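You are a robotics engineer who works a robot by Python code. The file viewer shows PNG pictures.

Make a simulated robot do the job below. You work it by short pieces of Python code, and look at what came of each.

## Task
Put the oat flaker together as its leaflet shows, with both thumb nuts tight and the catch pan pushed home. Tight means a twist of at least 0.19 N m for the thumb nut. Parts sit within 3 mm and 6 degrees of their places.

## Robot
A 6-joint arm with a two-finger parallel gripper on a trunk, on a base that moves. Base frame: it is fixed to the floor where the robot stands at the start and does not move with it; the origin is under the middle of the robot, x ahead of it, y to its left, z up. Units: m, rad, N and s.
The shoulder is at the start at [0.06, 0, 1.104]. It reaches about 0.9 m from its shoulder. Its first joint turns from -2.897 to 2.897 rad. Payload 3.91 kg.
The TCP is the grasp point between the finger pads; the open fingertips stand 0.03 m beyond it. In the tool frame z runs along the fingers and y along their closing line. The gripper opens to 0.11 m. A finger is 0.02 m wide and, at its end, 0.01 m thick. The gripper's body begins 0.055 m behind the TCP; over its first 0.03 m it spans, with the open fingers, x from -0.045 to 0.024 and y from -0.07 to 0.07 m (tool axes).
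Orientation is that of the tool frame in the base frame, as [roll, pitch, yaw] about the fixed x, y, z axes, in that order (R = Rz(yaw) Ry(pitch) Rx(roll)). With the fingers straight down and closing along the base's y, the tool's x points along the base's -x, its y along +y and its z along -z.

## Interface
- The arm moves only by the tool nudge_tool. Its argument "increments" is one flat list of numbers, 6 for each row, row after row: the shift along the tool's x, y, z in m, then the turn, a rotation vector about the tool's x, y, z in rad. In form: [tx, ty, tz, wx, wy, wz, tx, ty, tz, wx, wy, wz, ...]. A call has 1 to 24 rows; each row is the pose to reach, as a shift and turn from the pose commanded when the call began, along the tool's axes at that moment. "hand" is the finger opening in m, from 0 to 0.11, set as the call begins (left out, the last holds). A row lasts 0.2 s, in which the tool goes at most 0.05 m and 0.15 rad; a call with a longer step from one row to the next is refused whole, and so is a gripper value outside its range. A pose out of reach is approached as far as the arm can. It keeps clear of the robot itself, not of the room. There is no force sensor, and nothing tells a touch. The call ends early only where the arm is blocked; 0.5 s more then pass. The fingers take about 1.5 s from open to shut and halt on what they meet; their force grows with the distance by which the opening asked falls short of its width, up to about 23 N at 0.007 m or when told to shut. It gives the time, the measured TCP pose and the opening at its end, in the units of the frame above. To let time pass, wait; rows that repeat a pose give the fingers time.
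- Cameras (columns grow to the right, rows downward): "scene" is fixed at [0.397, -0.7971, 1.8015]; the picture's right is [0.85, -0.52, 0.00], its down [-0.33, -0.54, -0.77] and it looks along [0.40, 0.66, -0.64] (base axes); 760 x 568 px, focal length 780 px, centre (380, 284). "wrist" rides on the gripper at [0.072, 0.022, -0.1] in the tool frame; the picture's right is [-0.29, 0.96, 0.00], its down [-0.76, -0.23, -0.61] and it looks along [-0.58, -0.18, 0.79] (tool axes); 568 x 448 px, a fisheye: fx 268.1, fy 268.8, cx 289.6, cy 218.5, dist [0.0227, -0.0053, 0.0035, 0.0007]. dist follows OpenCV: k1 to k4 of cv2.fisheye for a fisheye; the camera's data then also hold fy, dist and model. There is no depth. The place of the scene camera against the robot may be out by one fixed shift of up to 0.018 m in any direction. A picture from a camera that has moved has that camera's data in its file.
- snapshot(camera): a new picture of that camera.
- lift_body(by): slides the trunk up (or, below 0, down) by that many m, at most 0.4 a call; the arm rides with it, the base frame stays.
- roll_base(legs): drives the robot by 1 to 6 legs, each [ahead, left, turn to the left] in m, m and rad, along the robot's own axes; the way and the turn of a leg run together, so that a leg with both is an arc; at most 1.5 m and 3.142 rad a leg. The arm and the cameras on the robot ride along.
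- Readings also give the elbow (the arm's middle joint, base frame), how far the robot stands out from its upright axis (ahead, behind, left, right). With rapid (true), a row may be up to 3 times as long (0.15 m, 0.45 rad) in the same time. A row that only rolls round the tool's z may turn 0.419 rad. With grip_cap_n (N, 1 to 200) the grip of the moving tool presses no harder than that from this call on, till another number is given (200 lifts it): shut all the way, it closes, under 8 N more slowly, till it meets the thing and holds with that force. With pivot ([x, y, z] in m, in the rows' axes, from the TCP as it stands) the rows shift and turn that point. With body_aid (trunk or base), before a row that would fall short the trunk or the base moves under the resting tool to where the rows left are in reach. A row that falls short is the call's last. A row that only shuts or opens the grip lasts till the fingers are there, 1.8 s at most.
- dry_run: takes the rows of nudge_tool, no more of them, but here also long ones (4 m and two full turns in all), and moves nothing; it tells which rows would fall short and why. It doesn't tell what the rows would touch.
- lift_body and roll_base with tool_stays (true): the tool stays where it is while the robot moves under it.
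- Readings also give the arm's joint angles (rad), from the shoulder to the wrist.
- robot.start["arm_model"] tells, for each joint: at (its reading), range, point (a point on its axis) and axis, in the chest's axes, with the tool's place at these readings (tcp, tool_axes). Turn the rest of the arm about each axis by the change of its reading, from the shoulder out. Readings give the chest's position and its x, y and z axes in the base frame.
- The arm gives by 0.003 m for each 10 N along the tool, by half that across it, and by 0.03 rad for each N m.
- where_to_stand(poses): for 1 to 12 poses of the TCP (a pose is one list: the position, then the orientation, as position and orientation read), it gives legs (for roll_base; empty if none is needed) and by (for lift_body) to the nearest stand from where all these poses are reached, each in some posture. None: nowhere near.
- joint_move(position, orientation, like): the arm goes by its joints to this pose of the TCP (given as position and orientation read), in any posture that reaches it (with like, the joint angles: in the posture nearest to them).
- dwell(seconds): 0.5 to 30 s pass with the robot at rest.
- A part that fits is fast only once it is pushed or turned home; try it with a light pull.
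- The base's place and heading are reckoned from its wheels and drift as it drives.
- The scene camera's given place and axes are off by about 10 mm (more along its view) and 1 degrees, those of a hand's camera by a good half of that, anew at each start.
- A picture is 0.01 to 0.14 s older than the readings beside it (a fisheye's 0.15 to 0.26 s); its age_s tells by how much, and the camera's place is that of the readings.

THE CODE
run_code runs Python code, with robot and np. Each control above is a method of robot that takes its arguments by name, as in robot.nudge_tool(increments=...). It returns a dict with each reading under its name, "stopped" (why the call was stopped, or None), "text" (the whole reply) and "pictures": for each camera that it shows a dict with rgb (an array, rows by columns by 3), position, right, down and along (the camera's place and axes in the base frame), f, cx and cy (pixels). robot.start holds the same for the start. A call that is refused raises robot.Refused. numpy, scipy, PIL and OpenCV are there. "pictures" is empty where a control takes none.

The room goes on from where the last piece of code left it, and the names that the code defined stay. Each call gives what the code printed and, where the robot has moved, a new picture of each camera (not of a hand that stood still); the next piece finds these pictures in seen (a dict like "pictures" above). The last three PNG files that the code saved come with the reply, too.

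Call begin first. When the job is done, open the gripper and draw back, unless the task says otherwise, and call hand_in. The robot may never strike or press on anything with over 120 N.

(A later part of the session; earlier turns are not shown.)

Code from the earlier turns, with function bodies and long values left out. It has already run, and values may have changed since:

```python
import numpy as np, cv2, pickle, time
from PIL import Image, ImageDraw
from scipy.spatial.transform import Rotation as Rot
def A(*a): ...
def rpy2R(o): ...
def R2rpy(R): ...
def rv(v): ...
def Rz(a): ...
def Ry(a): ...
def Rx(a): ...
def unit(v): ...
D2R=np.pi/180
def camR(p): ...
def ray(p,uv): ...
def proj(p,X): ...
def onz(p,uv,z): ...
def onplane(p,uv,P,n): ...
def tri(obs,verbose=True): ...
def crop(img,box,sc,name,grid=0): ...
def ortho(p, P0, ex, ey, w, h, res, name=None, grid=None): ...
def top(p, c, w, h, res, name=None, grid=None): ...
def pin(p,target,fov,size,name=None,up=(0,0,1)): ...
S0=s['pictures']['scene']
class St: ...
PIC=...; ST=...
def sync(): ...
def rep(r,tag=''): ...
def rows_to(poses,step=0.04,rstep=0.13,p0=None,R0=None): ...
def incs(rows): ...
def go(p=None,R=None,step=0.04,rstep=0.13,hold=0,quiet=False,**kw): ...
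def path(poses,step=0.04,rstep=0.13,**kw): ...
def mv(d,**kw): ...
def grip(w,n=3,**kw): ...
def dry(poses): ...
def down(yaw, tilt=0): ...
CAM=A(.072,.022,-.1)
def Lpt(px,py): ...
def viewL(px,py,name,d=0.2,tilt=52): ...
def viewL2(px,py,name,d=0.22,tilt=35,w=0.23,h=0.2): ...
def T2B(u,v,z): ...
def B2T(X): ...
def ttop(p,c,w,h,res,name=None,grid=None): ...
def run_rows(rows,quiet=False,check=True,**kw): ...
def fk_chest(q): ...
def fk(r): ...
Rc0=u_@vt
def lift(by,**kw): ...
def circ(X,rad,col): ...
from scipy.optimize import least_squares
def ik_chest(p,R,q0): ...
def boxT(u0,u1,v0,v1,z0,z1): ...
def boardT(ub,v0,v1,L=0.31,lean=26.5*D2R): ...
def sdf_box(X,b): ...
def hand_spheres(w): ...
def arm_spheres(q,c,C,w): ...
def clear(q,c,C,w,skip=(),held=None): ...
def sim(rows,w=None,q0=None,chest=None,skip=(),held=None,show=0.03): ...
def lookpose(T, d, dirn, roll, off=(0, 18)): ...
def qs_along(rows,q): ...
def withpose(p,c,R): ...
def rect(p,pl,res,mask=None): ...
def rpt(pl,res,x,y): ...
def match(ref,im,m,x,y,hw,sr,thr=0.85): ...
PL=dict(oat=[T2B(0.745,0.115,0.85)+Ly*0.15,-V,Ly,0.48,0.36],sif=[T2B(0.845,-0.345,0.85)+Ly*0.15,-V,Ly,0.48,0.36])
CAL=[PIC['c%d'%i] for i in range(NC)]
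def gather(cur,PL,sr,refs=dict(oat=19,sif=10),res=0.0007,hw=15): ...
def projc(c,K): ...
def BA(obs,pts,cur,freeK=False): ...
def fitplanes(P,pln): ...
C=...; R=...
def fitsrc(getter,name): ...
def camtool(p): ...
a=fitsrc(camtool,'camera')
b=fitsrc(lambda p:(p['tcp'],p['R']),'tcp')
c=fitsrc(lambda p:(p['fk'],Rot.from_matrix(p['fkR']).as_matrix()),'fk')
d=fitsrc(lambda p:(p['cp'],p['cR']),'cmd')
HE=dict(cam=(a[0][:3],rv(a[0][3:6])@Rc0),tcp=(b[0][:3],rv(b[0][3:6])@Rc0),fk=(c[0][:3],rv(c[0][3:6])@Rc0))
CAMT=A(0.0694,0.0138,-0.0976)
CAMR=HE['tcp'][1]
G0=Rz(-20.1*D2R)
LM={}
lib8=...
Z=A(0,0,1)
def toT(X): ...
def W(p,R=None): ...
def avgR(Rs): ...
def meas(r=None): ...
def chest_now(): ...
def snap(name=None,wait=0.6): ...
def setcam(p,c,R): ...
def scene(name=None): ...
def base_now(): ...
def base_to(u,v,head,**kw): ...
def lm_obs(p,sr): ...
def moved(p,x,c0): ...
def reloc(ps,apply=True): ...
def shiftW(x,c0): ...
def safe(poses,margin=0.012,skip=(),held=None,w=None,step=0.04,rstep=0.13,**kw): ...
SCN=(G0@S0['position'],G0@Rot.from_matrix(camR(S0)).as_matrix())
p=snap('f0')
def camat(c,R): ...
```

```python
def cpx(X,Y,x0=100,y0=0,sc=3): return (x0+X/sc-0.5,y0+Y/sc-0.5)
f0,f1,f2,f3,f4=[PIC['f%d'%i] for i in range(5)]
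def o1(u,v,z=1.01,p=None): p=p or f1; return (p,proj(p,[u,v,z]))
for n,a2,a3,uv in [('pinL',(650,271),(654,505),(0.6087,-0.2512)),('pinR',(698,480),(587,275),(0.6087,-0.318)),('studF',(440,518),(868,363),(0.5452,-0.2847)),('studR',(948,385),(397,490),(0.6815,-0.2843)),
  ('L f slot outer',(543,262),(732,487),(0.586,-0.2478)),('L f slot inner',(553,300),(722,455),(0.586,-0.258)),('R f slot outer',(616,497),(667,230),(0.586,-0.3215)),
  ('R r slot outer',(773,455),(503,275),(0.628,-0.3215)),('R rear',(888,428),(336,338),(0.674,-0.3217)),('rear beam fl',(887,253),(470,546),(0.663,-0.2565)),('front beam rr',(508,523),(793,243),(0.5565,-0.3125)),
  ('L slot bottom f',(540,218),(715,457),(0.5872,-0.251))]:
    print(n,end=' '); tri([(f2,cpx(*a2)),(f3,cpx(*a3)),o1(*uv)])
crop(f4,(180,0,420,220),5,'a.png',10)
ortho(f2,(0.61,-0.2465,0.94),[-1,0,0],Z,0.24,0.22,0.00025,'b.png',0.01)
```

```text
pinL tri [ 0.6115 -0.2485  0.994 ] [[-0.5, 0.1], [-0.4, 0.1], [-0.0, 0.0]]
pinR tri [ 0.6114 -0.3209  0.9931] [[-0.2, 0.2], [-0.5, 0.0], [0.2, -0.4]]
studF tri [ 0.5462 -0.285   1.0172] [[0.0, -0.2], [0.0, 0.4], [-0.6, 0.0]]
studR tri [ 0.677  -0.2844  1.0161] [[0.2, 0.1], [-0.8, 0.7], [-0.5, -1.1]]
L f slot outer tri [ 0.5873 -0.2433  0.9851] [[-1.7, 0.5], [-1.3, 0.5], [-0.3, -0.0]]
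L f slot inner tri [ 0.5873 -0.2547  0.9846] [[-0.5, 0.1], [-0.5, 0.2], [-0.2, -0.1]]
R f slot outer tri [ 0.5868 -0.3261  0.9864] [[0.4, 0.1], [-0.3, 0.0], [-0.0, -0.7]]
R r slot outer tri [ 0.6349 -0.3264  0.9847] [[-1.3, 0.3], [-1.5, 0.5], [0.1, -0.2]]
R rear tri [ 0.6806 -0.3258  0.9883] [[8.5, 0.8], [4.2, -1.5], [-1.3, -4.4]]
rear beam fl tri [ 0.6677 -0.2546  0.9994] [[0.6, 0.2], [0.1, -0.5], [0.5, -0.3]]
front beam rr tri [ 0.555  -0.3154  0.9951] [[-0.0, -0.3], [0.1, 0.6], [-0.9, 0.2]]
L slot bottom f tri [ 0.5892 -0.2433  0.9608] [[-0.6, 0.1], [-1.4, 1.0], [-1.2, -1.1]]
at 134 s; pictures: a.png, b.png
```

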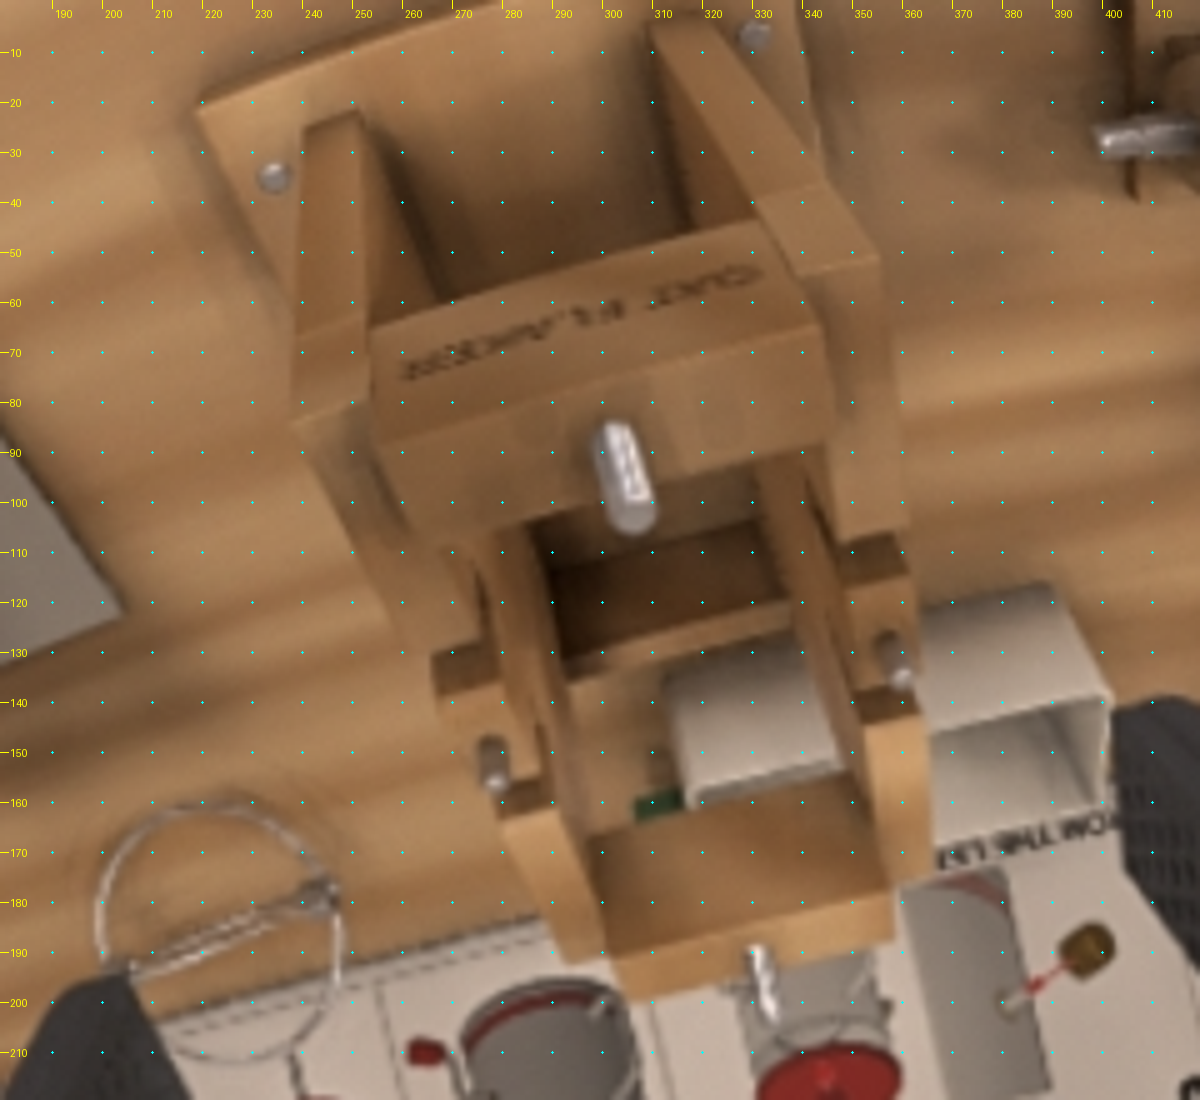

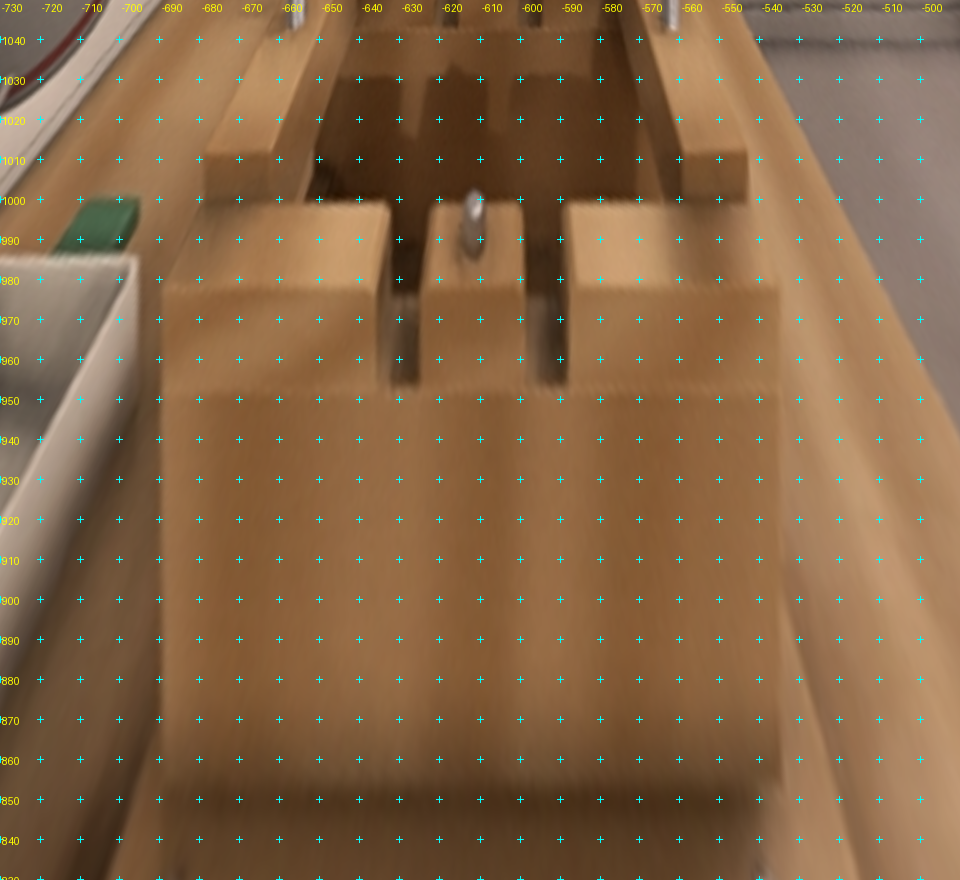

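```python
lib9 = r'''
from scipy.ndimage import map_coordinates
def Bx(u0,u1,v0,v1,z0,z1,draw=True): return dict(k='box',c=A((u0+u1)/2,(v0+v1)/2,(z0+z1)/2),R=np.eye(3),h=A(abs(u1-u0)/2,abs(v1-v0)/2,abs(z1-z0)/2),draw=draw)
def Cy(a,b,r,draw=True,r2=None):
    a=np.array(a,float); b=np.array(b,float); z=unit(b-a); x=unit(np.cross(z,[1,0,0]) if abs(z[0])<0.9 else np.cross(z,[0,1,0]))
    return dict(k='cyl',c=(a+b)/2,R=np.array([x,np.cross(z,x),z]).T,h=A(r,r,np.linalg.norm(b-a)/2),draw=draw)
def Ln_(a,b,n=None): return dict(k='line',a=np.array(a,float),b=np.array(b,float),draw=True,n=n)
def xf(M,t,R):
    out=[]
    for m in M:
        m=dict(m)
        if m['k']=='line': m['a']=R@m['a']+t; m['b']=R@m['b']+t
        else: m['c']=R@m['c']+t; m['R']=R@m['R']
        out.append(m)
    return out
SG=np.array([(a,b) for a in(-1,1) for b in(-1,1)],float)
def samples(M,cam,N=None,ds=0.003):
    P=[];T=[];NN=[]; it=iter(N) if N is not None else None
    def cnt(L):
        n=next(it) if it else max(2,min(24,int(L/ds))); NN.append(n); return n
    def seg(a,b,n):
        t=(np.arange(n)+0.7)/(n+0.4); P.append(a+(b-a)*t[:,None]); T.append(np.tile(unit(b-a),(n,1)))
    for m in M:
        if not m['draw']: continue
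        if m['k']=='line': seg(m['a'],m['b'],cnt(np.linalg.norm(m['b']-m['a']))); continue
        c,R,h=m['c'],m['R'],m['h']
        if m['k']=='box':
            for i in range(3):
                j,k=(i+1)%3,(i+2)%3; n=cnt(2*h[i])
                for a,b in SG:
                    o=c+R[:,j]*a*h[j]+R[:,k]*b*h[k]; seg(o-R[:,i]*h[i],o+R[:,i]*h[i],n)
        else:
            n=cnt(max(6.3*h[0],0.03)); th=np.arange(n)*2*np.pi/n
            if m['draw']!='side':
              for s in ((1,) if m['draw']=='top' else (-1,1)):
                P.append(c+s*h[2]*R[:,2]+h[0]*(np.cos(th)[:,None]*R[:,0]+np.sin(th)[:,None]*R[:,1])); T.append(-np.sin(th)[:,None]*R[:,0]+np.cos(th)[:,None]*R[:,1])
            l=R.T@(cam-c); d=np.hypot(l[0],l[1]); a0=np.arctan2(l[1],l[0]); da=np.arccos(min(1,h[0]/d)); n=cnt(max(2*h[2]*1.5,0.012))
            if m['draw']!='top':
              for a in(a0-da,a0+da):
                o=c+h[0]*(np.cos(a)*R[:,0]+np.sin(a)*R[:,1]); seg(o-R[:,2]*h[2],o+R[:,2]*h[2],n)
    return np.concatenate(P),np.concatenate(T),NN
def visible(P,cam,M,eps=0.0003):
    vis=np.ones(len(P),bool)
    for m in M:
        if m['k']=='line': continue
        o=(P-m['c'])@m['R']; d=(cam-P)@m['R']; d=np.where(np.abs(d)<1e-12,1e-12,d); h=m['h']-eps
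        t1=(-h-o)/d; t2=(h-o)/d; lo=np.minimum(t1,t2); hi=np.maximum(t1,t2)
        if m['k']=='box': a=lo.max(1); b=hi.min(1)
        else:
            aa=d[:,0]**2+d[:,1]**2; bb=o[:,0]*d[:,0]+o[:,1]*d[:,1]; cc=o[:,0]**2+o[:,1]**2-h[0]**2; D=bb**2-aa*cc; sq=np.sqrt(np.maximum(D,0))
            a=np.maximum(lo[:,2],(-bb-sq)/aa); b=np.where(D>0,np.minimum(hi[:,2],(-bb+sq)/aa),-9)
        vis&=~((a<b)&(b>0)&(a<1))
    return vis
BM=np.full((448,568),255,np.uint8)
cv2.fillPoly(BM,[np.array([(0,448),(70,420),(100,350),(120,293),(200,289),(300,270),(440,238),(515,218),(536,232),(552,280),(568,310),(568,448)],np.int32)],0)
yy,xx=np.mgrid[:448,:568]; BM[np.hypot(xx-289.6,yy-218.5)>300]=0; BM[:3]=0; BM[:,:3]=0; BM[:,-3:]=0
def fingers(p,draw=False):
    w=p['w']/2; M=[]
    for s in(-1,1): M+=[Bx(-.0105,.0105,s*(w-0.0003),s*(w+.0115),-0.0,.0305,draw),Bx(-.0115,.0115,s*(w-0.0003),s*(w+.019),-.06,0.004,draw)]
    return xf(M,p['tcp'],p['R'])
def vis_all(p,P,M,occ=()):
    fish=p.get('model')=='fisheye'
    v=visible(P,p['position'],list(M)+list(occ)+(fingers(p) if fish else [])); uv=proj(p,P); H,Wd=p['rgb'].shape[:2]
    v&=(uv[:,0]>4)&(uv[:,0]<Wd-5)&(uv[:,1]>4)&(uv[:,1]<H-5)&((P-p['position'])@p['along']>0)
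    if fish: v[v]&=BM[uv[v,1].astype(int),uv[v,0].astype(int)]>0
    return v
def find_edges(p,P,T,sr,minc=2.0):
    uv=proj(p,P); t=proj(p,P+T*1e-4)-uv; t/=np.linalg.norm(t,axis=1,keepdims=True)+1e-12; n=np.c_[-t[:,1],t[:,0]]
    s=np.arange(-sr-1,sr+1.01,0.25); img=p['rgb'].astype(np.float32)
    Q=uv[:,None,None,:]+s[None,:,None,None]*n[:,None,None,:]+A(-1,0,1)[None,None,:,None]*t[:,None,None,:]
    Q=Q.reshape(len(P),-1,2).astype(np.float32)
    pr=cv2.remap(img,Q[...,0],Q[...,1],cv2.INTER_CUBIC).reshape(len(P),len(s),3,3).mean(2)
    g=np.linalg.norm(pr[:,4:]-pr[:,:-4],axis=2); s=s[2:-2]
    pk=np.zeros_like(g,bool); pk[:,1:-1]=(g[:,1:-1]>g[:,:-2])&(g[:,1:-1]>=g[:,2:])
    sc=np.where(pk,np.sqrt(g)*np.exp(-0.5*(s/(sr*0.8))**2),0); i=np.clip(sc.argmax(1),1,len(s)-2); k=np.arange(len(P))
    a,b,c=g[k,i-1],g[k,i],g[k,i+1]; off=s[i]+0.25*0.5*(a-c)/np.minimum(a-2*b+c,-1e-6)
    w=np.where((sc.max(1)>0)&(b>minc),np.minimum(1,b/12),0)
    return uv+n*np.clip(off,-sr-1,sr+1)[:,None],n,w
def dcam(p,d):
    if p.get('model')!='fisheye': return withpose(p,p['position']+d[:3],rv(d[3:])@camR(p))
    return setcam(p,p['position']+d[:3],rv(d[3:])@camR(p))
def fit(model,x0,pics,free=None,sig=None,srs=(4,3,2,1.5,1.2),camsig=None,occ=(),quiet=False,ds=0.003):
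    """model(x,p)->prims; x0 dict; sig dict of prior sigmas (free params); camsig=(m,rad) frees the cameras"""
    keys=list(sig); x0=dict(x0); nk=len(keys); nc=6*len(pics) if camsig else 0
    S=np.r_[[sig[k] for k in keys],np.tile([camsig[0]]*3+[camsig[1]]*3,len(pics)) if camsig else []]
    z=np.zeros(nk+nc)
    def par(z): x=dict(x0); x.update({k:x0[k]+z[i] for i,k in enumerate(keys)}); return x
    def cam(z,j): return dcam(pics[j],z[nk+6*j:nk+6*j+6]) if camsig else pics[j]
    for sr in srs:
        H=np.diag(1/S**2); g=z/S**2; allr=[]
        for j in range(len(pics)):
            p=cam(z,j); M=model(par(z),p); P,T,N=samples(M,p['position'],ds=ds); v=vis_all(p,P,M,occ)
            if v.sum()<3: continue
            tg,n,w=find_edges(p,P[v],T[v],sr)
            def res(zz,P1=None):
                pp=cam(zz,j)
                if P1 is None: P1=samples(model(par(zz),pp),pp['position'],N)[0]
                return ((proj(pp,P1[v])-tg)*n).sum(1)
            r=res(z,P); J=np.zeros((len(r),len(z)))
            for i in list(range(nk))+(list(range(nk+6*j,nk+6*j+6)) if camsig else []):
                zz=z.copy(); zz[i]+=1e-5; J[:,i]=(res(zz)-r)/1e-5
            ww=w/(1+(r/(0.35*sr))**2)/0.6**2; H+=J.T@(J*ww[:,None]); g+=J.T@(ww*r); allr.append(r[w>0.3])
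        z=z-np.linalg.solve(H,g)
    sd=np.sqrt(np.diag(np.linalg.inv(H))); x=par(z); allr=np.concatenate(allr)
    if not quiet:
        print('fit n',len(allr),'med px %.2f'%np.median(np.abs(allr)),' '.join('%s=%.4f(%.4f)'%(k,x[k],sd[i]) for i,k in enumerate(keys)))
        if camsig: print('  cams mm/deg',np.round(z[nk:].reshape(-1,6)*([1000]*3+[1/D2R]*3),2).tolist())
    return x,[cam(z,j) for j in range(len(pics))]
def overlay(p,M,box=None,sc=4,name=None,occ=(),col=(0,255,255),extra=(),pad=25):
    P,T,N=samples(M,p['position'],ds=0.0015); v=vis_all(p,P,M,occ); uv=proj(p,P[v])
    if box is None:
        box=(int(max(0,uv[:,0].min()-pad)),int(max(0,uv[:,1].min()-pad)),int(min(p['rgb'].shape[1],uv[:,0].max()+pad)),int(min(p['rgb'].shape[0],uv[:,1].max()+pad)))
        sc=min(8,1100/(box[2]-box[0]),1000/(box[3]-box[1]))
    im=Image.fromarray(p['rgb']).crop(box); im=im.resize((int(im.width*sc),int(im.height*sc)),Image.BICUBIC); d=ImageDraw.Draw(im)
    def dots(uv,col):
        for u,v_ in uv:
            X,Y=(u+.5-box[0])*sc,(v_+.5-box[1])*sc; d.ellipse([X-1,Y-1,X+1,Y+1],fill=col)
    dots(uv,col)
    if len(extra):
        P,T,N=samples(extra,p['position'],ds=0.0015); v=vis_all(p,P,list(extra)+list(M),occ); dots(proj(p,P[v]),(255,0,255))
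    if name: im.save(name)
    return im
def frame_model(x,p=None):
    M=[]; zt=x['zt']; L=x['L']; wi=x['wi']; wo=x['wo']; s0=x['sl']-x['sw']/2; s1=x['sl']+x['sw']/2; zs=x['zs']; zb=x['zb']
    for s in(-1,1):
        M+=[Bx(-L,L,s*wi,s*wo,zb,zs),Bx(-L,-s1,s*wi,s*wo,zs,zt),Bx(s1,L,s*wi,s*wo,zs,zt),Bx(-s0,s0,s*wi,s*wo,zs,zt)]
        M+=[Bx(s*x['bi'],s*L,-wi,wi,x['zl'],x['zm']),Cy((s*x['st'],0,x['zm']),(s*x['st'],0,x['zst']),x['rs']),Cy((0,s*x['pv'],zt),(0,s*x['pv'],x['zp']),x['rp'],'side')]
    M+=[Bx(-x['bL'],x['bL'],-x['bW'],x['bW'],x['z0'],zb)]
    return xf(M,A(x['u'],x['v'],0),Rz(x['a']))
'''
open('lib9.py','w').write(lib9); exec(lib9)
FX=dict(u=0.6113,v=-0.2847,a=0,zt=0.985,L=0.075,wi=0.030,wo=0.042,sl=0.018,sw=0.0115,zs=0.9605,zb=0.853,bi=0.056,zl=0.96,zm=0.997,st=0.0655,zst=1.017,rs=0.003,pv=0.036,zp=0.992,rp=0.0025,bL=0.088,bW=0.061,z0=0.843)
Ps=[f0,f1,f2,f3,f4]
sig={k:0.002 for k in FX}; sig.update(a=0.02,zb=0.01,z0=0.01,zl=0.01,bL=.01,bW=.01)
FX,Pc=fit(frame_model,FX,Ps,sig=sig,camsig=(0.0004,0.001),srs=(5,4,3,2,1.5,1.2,1.2))
for n,i in zip('abc',(2,3,4)): overlay(Pc[i],frame_model(FX),name=n+'.png')
```

```text
fit n 4094 med px 0.27 u=0.6113(0.0002) v=-0.2845(0.0002) a=-0.0001(0.0005) zt=0.9848(0.0004) L=0.0746(0.0001) wi=0.0300(0.0001) wo=0.0420(0.0001) sl=0.0180(0.0000) sw=0.0106(0.0001) zs=0.9594(0.0005) zb=0.8648(0.0007) bi=0.0561(0.0001) zl=0.9660(0.0005) zm=0.9990(0.0004) st=0.0653(0.0001) zst=1.0173(0.0004) rs=0.0022(0.0000) pv=0.0358(0.0001) zp=0.9920(0.0020) rp=0.0029(0.0001) bL=0.0873(0.0002) bW=0.0609(0.0002) z0=0.8514(0.0011)
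  cams mm/deg [[-0.1, 0.19, 0.13, 0.0, -0.06, 0.0], [-0.3, -0.18, -0.26, 0.09, 0.08, -0.0], [-0.21, 0.5, 0.21, 0.01, 0.03, -0.05], [0.15, -0.13, -0.01, 0.04, 0.01, 0.04], [0.47, -0.39, -0.14, 0.01, -0.04, -0.02]]
at 134 s; pictures: a.png, b.png, c.png
```

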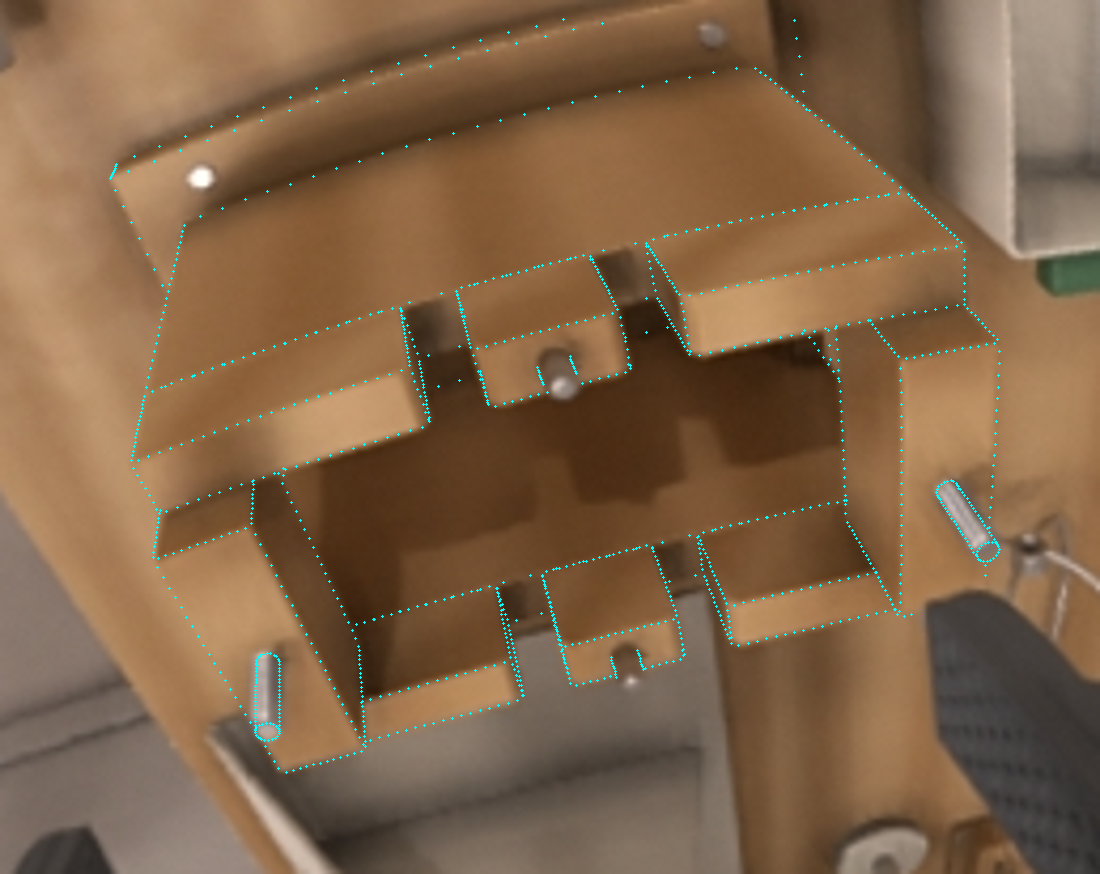

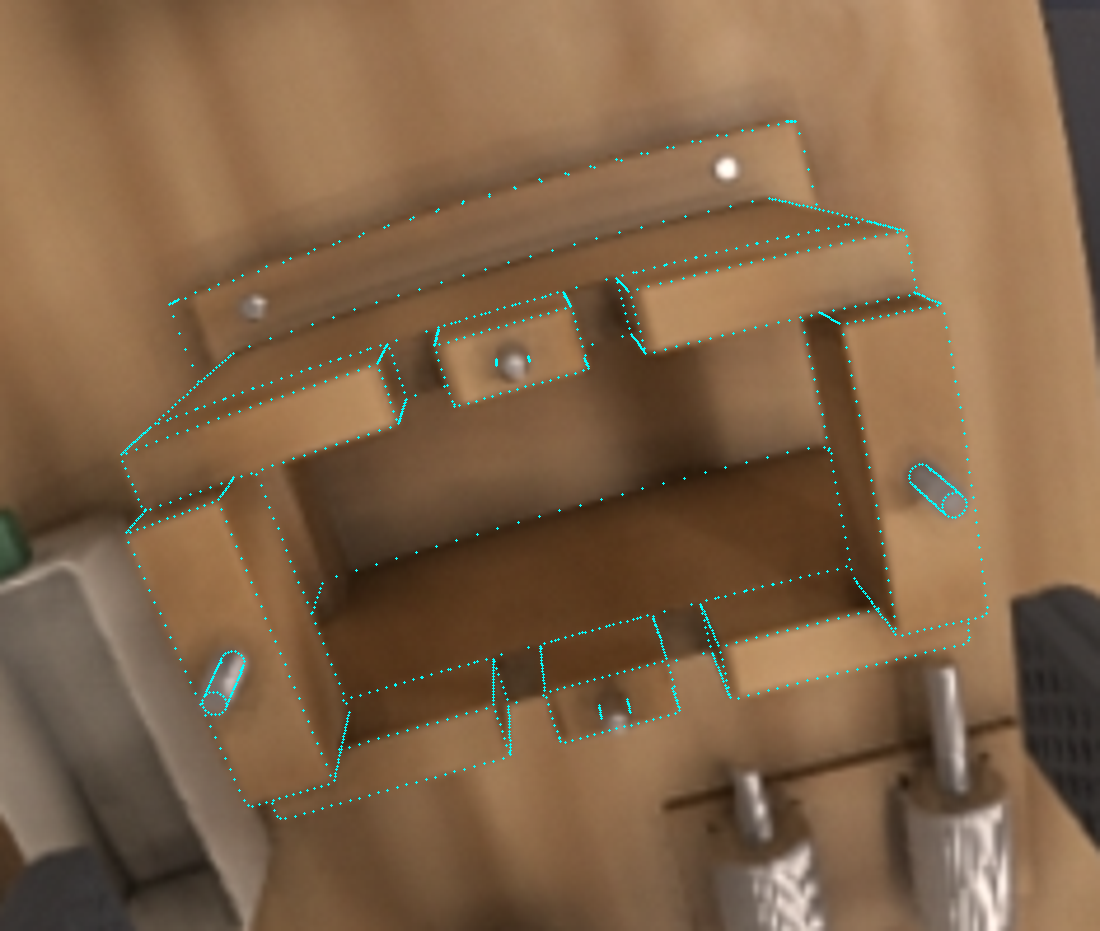

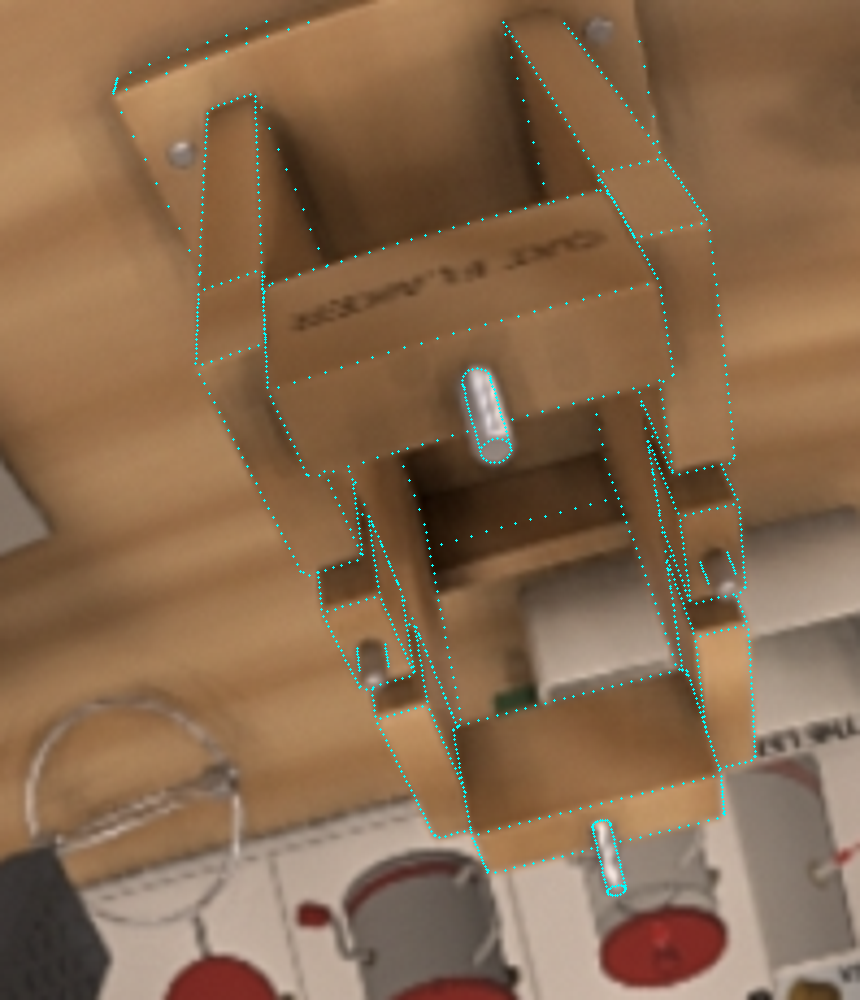

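```python
safe([camat((0.46,-0.2,1.2),down(0,0.1)),camat((0.48,-0.115,1.1),down(0,-0.1))]); snap('r0')
safe([camat((0.5,-0.05,1.14),down(-0.8,0.0)),camat((0.54,-0.01,1.11),down(-np.pi/2,0.1))]); snap('r1')
safe([camat((0.5,-0.08,1.2),down(-0.7,0.0)),camat((0.48,-0.15,1.22),down(0.5,0.0)),camat((0.53,-0.22,1.13),down(np.pi/2,0.1))]); snap('r2')
crop(PIC['r0'],(140,0,460,240),3.5,'a.png',20)
crop(PIC['r2'],(140,0,460,240),3.5,'b.png',20)
p=PIC['r0']; pt=withpose(p,CAMT,CAMR)
ortho(pt,(0.01,0,-0.02),[0,1,0],[0,0,1],0.19,0.12,0.00015,'c.png',0.01)
```

```text
ik err 0.0000 max dq 0.23 q [ 0.06  0.47  0.    1.99 -0.01  0.78 -0.04] {'frame': (4, 'finger', 4)}
Traceback (most recent call last):
  File "code28", line 2, in <module>
    safe([camat((0.46,-0.2,1.2),down(0,0.1)),camat((0.48,-0.115,1.1),down(0,-0.1))]); snap('r0')
    ~~~~^^^^^^^^^^^^^^^^^^^^^^^^^^^^^^^^^^^^^^^^^^^^^^^^^^^^^^^^^^^^^^^^^^^^^^^^^^^^
Exception: unsafe path
at 134 s; pictures: none, as the robot has not moved
```

```python
safe([(ST.p+Z*0.03,ST.R),camat((0.46,-0.12,1.21),down(0,0.1)),camat((0.49,-0.115,1.1),down(0,-0.1))]); snap('r0')
safe([camat((0.49,-0.1,1.17),down(0,0)),camat((0.5,-0.05,1.17),down(-0.8,0.0)),camat((0.53,-0.02,1.14),down(-np.pi/2,0.1))]); snap('r1')
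safe([camat((0.5,-0.08,1.2),down(-0.7,0.0)),camat((0.48,-0.15,1.22),down(0.5,0.0)),camat((0.53,-0.2,1.14),down(np.pi/2,0.1))]); snap('r2')
crop(PIC['r0'],(140,0,460,240),3.5,'a.png',20)
crop(PIC['r2'],(140,0,460,240),3.5,'b.png',20)
p=PIC['r0']; pt=withpose(p,CAMT,CAMR)
ortho(pt,(0.01,0,-0.02),[0,1,0],[0,0,1],0.19,0.12,0.00015,'c.png',0.01)
```

```text
ik err 0.0000 max dq 0.21 q [ 0.06  0.49  0.    1.96 -0.01  0.79 -0.04] {}
 t 136.1 p [ 0.548  -0.1271  0.9952] err mm [-1.3  1.7 -0.7] deg [-0.2 -0.2 -0.1] w 0.1097 q [ 0.05  0.48  0.    1.97 -0.01  0.79 -0.03] 
ik err 0.0000 max dq 0.16 q [-0.11  0.24  0.    2.08 -0.13  0.84  1.78] {}
 t 140.3 p [ 0.5154 -0.0972  1.0496] err mm [-0.8  1.6 -0.3] deg [ 0.  -0.2 -0.3] w 0.1097 q [-0.12  0.23  0.    2.08 -0.13  0.84  1.79] 
ik err 0.0000 max dq 0.17 q [ 0.1   0.3   0.    1.99  0.13  0.86 -1.75] {}
 t 146.9 p [ 0.543  -0.1197  1.0494] err mm [-0.8  1.5 -0.4] deg [-0.4 -0.1  0.2] w 0.1097 q [ 0.09  0.3   0.    2.    0.12  0.86 -1.74]
at 147 s; pictures: scene, wrist, a.png, b.png, c.png
```

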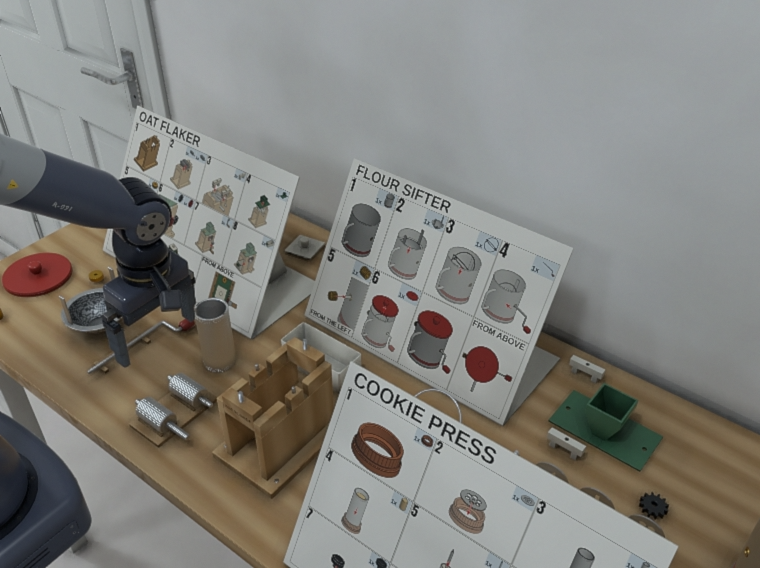

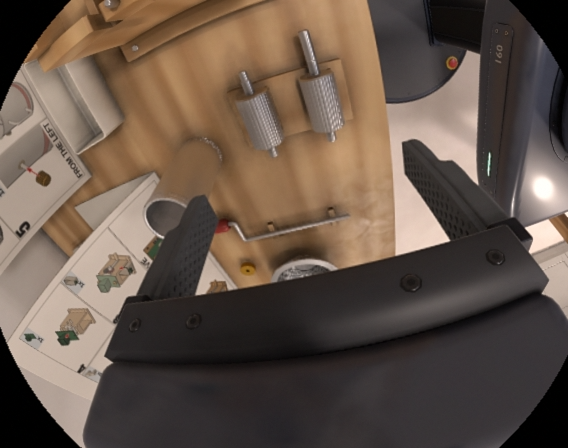

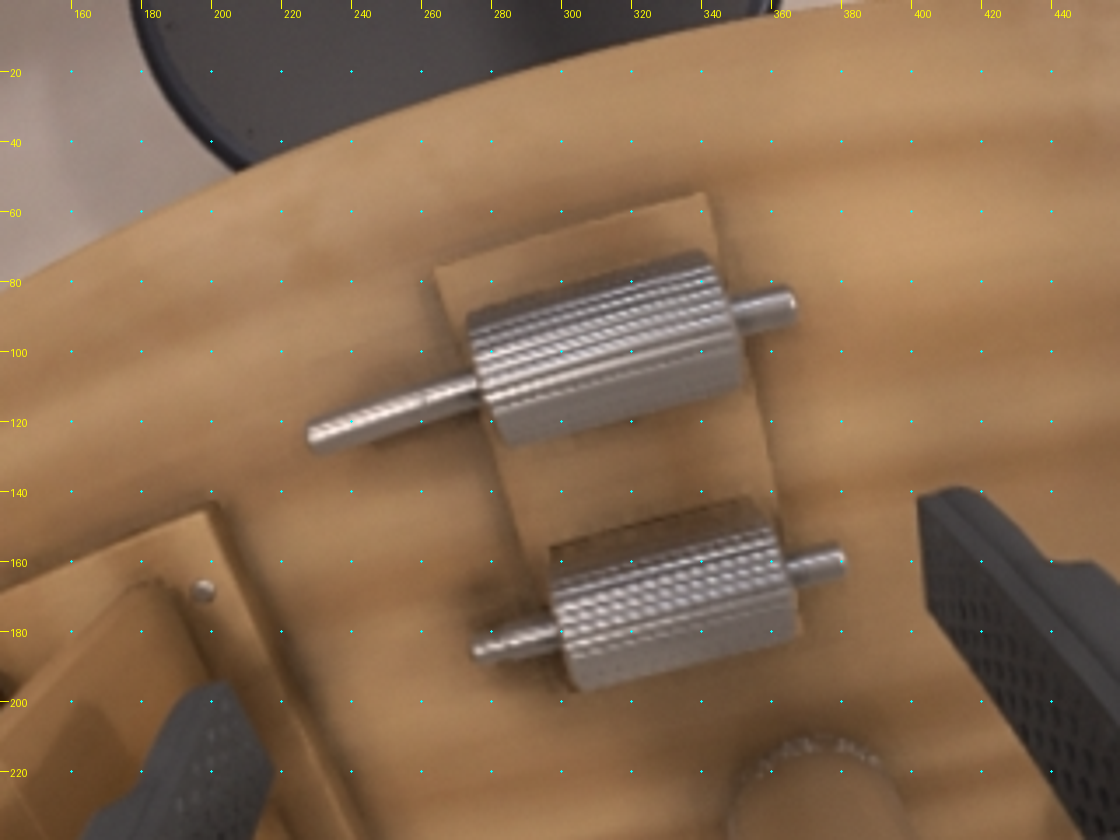

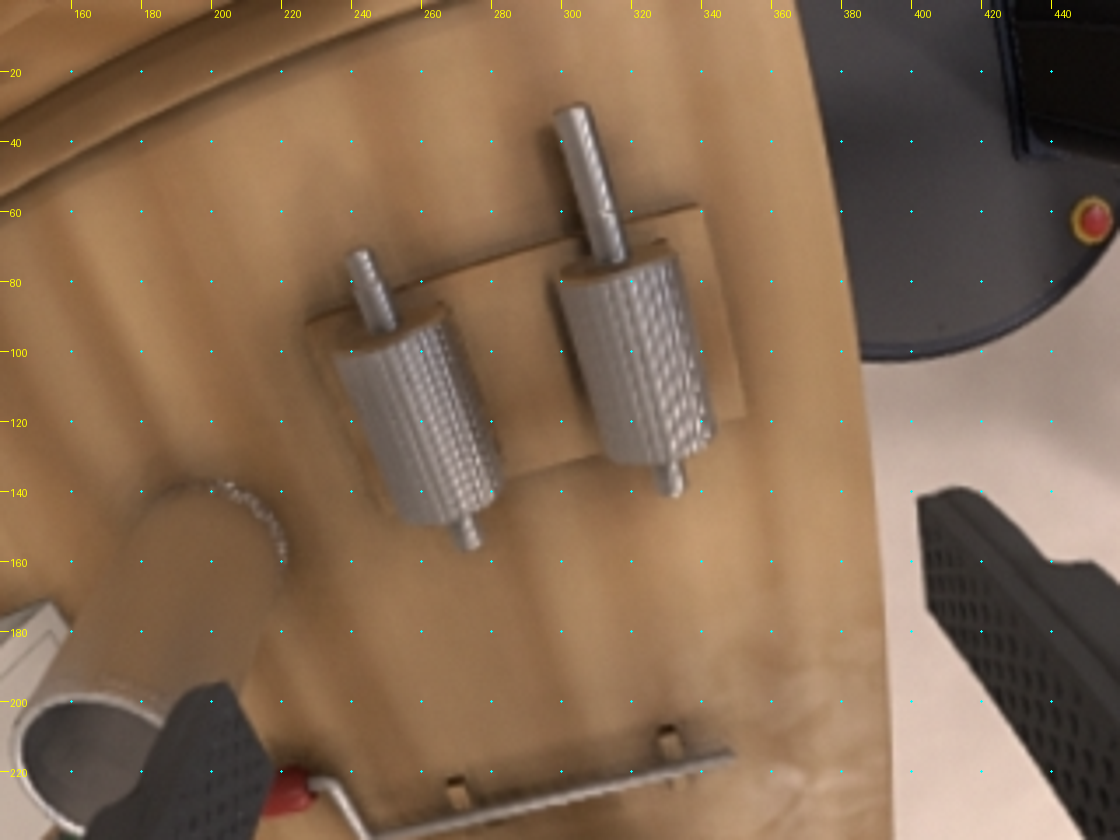

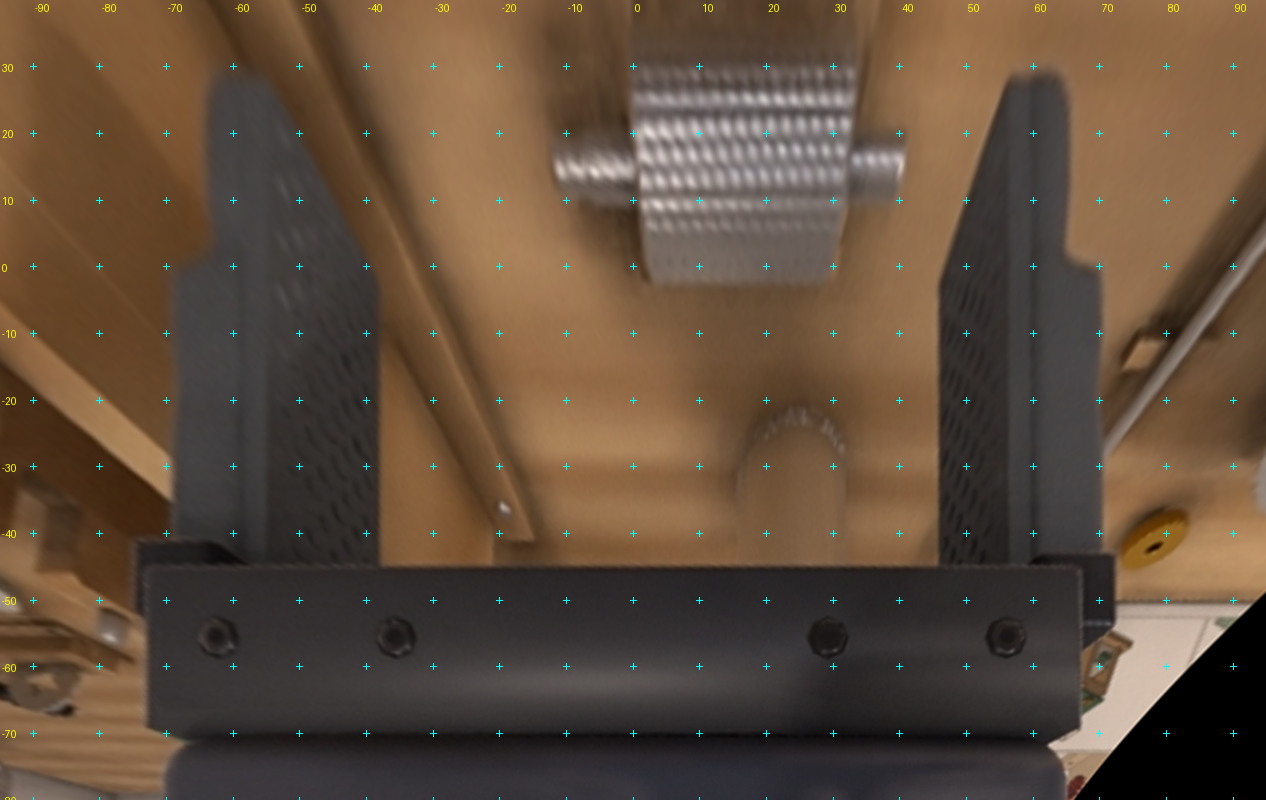

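```python
r0,r1,r2=PIC['r0'],PIC['r1'],PIC['r2']
def c35(X,Y): return cpx(X,Y,140,0,3.5)
tri([(r0,c35(310,438)),(r2,c35(572,112))]); tri([(r0,c35(793,304)),(r2,c35(672,488))])
tri([(r0,c35(476,650)),(r2,c35(360,258))]); tri([(r0,c35(843,560)),(r2,c35(469,540))])
def roller(x,n,t=None,R=None):
    M=[Cy((0,-x['hl'],0),(0,x['hl'],0),x['r']),Cy((0,x['hl'],0),(0,x['ll'],0),x['rs']),Cy((0,-x['hl'],0),(0,-x['lr'+n],0),x['rs'])]
    if t is None: t=A(x['u'+n],x['v'+n],x['z']); R=Rz(x['a'+n])
    return xf(M,t,R)
RX=dict(hl=0.028,r=0.017,ll=0.044,rs=0.0045,lr1=0.071,lr2=0.053,u1=0.515,v1=-0.11,a1=0,u2=0.58,v2=-0.11,a2=0,z=0.875)
pts=[tri([(r0,c35(*a)),(r2,c35(*b))],False) for a,b in [((310,438),(572,112)),((793,304),(672,488)),((476,650),(360,258)),((843,560),(469,540))]]
RX.update(u1=pts[1][0],v1=pts[1][1]-0.044,u2=pts[3][0],v2=pts[3][1]-0.044,z=np.mean([p[2] for p in pts]))
RX['lr1']=RX['v1']-pts[0][1]; RX['lr2']=RX['v2']-pts[2][1]
sig={k:0.002 for k in RX}; sig.update(a1=.03,a2=.03)
rm=lambda x,p=None: roller(x,'1')+roller(x,'2')
RX,Pc=fit(rm,RX,[r0,r1,r2],sig=sig,camsig=(0.0003,0.0008),srs=(4,3,2,1.5,1.2))
overlay(Pc[0],rm(RX),name='a.png'); overlay(Pc[1],rm(RX),name='b.png')
```

```text
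tri [ 0.5141 -0.1825  0.876 ] [[0.4, 0.4], [0.5, -0.4]]
tri [ 0.5148 -0.0627  0.8702] [[-0.2, -0.2], [-0.2, 0.2]]
tri [ 0.58   -0.1614  0.8757] [[0.4, 0.4], [0.4, -0.5]]
tri [ 0.5822 -0.0628  0.8693] [[-0.6, -0.5], [-0.3, 0.5]]
fit n 816 med px 0.25 hl=0.0274(0.0001) r=0.0162(0.0001) ll=0.0433(0.0002) rs=0.0039(0.0000) lr1=0.0750(0.0003) lr2=0.0544(0.0003) u1=0.5156(0.0002) v1=-0.1076(0.0002) a1=0.0007(0.0012) u2=0.5820(0.0003) v2=-0.1077(0.0002) a2=0.0006(0.0018) z=0.8740(0.0007)
  cams mm/deg [[0.09, -0.28, 0.03, -0.03, -0.01, 0.01], [-0.1, 0.24, 0.02, 0.02, 0.01, -0.01], [-0.01, 0.08, -0.07, 0.01, 0.0, -0.01]]
at 147 s; pictures: a.png, b.png
```

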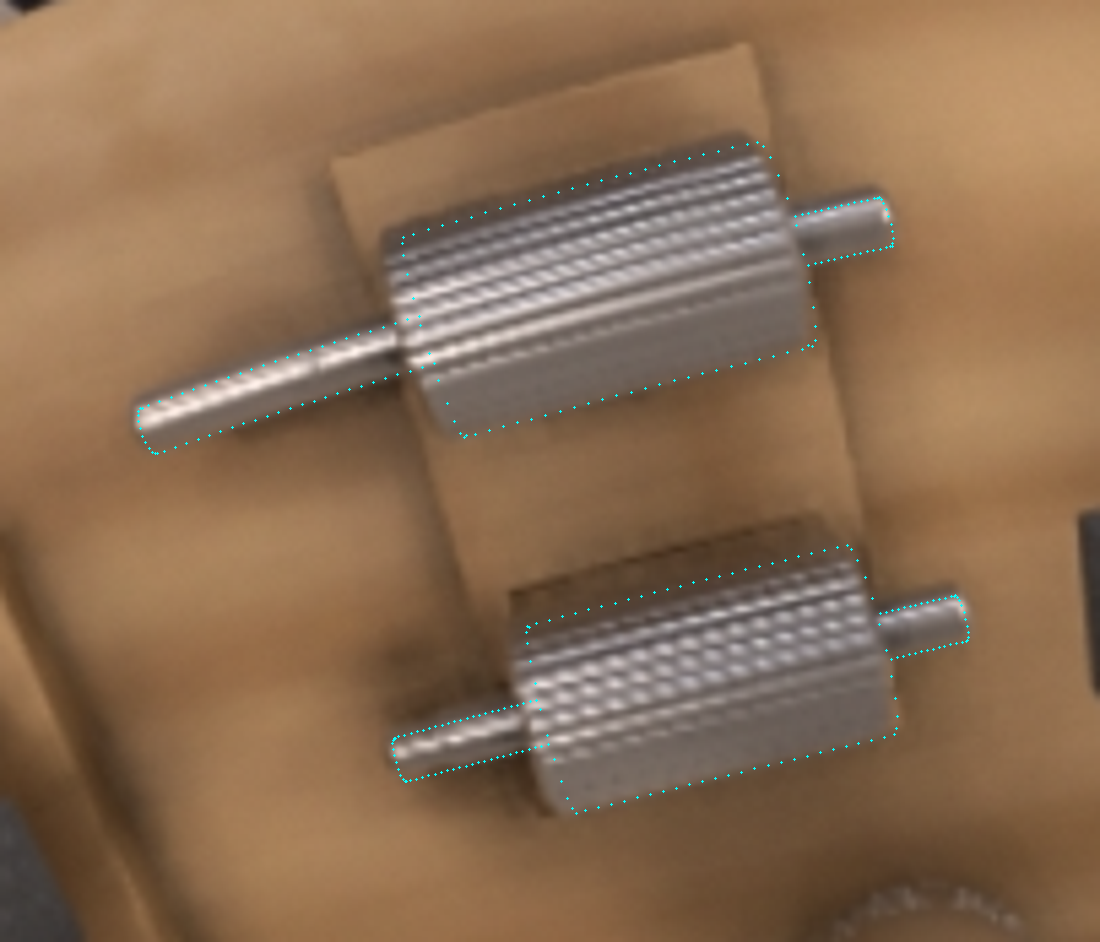

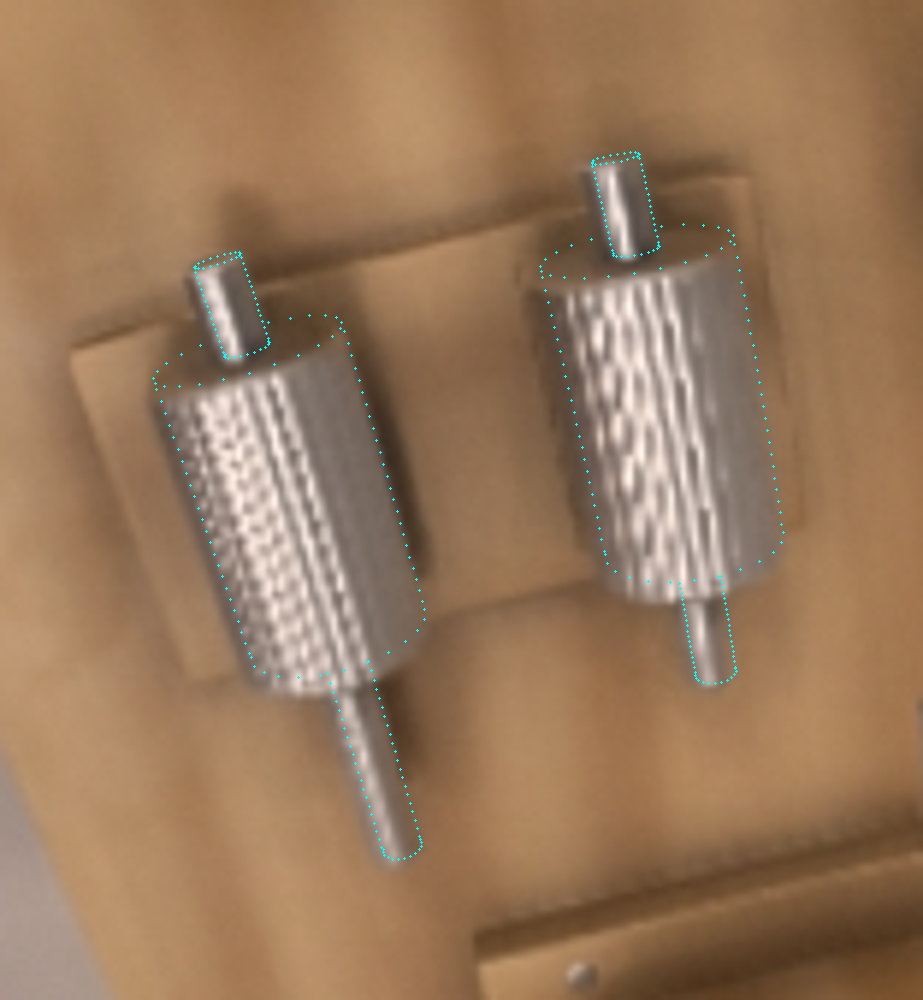

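```python
RX.update(hl=0.029,r=0.017,ll=0.0448,rs=0.0046,lr1=0.074,lr2=0.0535,v1=-0.109,v2=-0.109,u1=0.515,u2=0.5812)
sig={k:0.001 for k in RX}; sig.update(a1=.01,a2=.01)
RX,Pc=fit(rm,RX,[r0,r1,r2],sig=sig,camsig=(0.0003,0.0008),srs=(1.2,1,0.8))
overlay(Pc[0],rm(RX),name='a.png'); overlay(Pc[2],rm(RX),name='b.png')
```

```text
fit n 757 med px 0.33 hl=0.0287(0.0001) r=0.0172(0.0001) ll=0.0448(0.0002) rs=0.0049(0.0001) lr1=0.0737(0.0003) lr2=0.0530(0.0003) u1=0.5147(0.0002) v1=-0.1090(0.0002) a1=0.0012(0.0015) u2=0.5810(0.0003) v2=-0.1091(0.0002) a2=0.0005(0.0021) z=0.8738(0.0006)
  cams mm/deg [[0.1, -0.12, 0.07, -0.01, -0.01, 0.01], [-0.0, 0.1, -0.06, 0.01, 0.0, 0.01], [-0.05, 0.03, 0.0, 0.01, 0.01, -0.01]]
at 147 s; pictures: a.png, b.png
```

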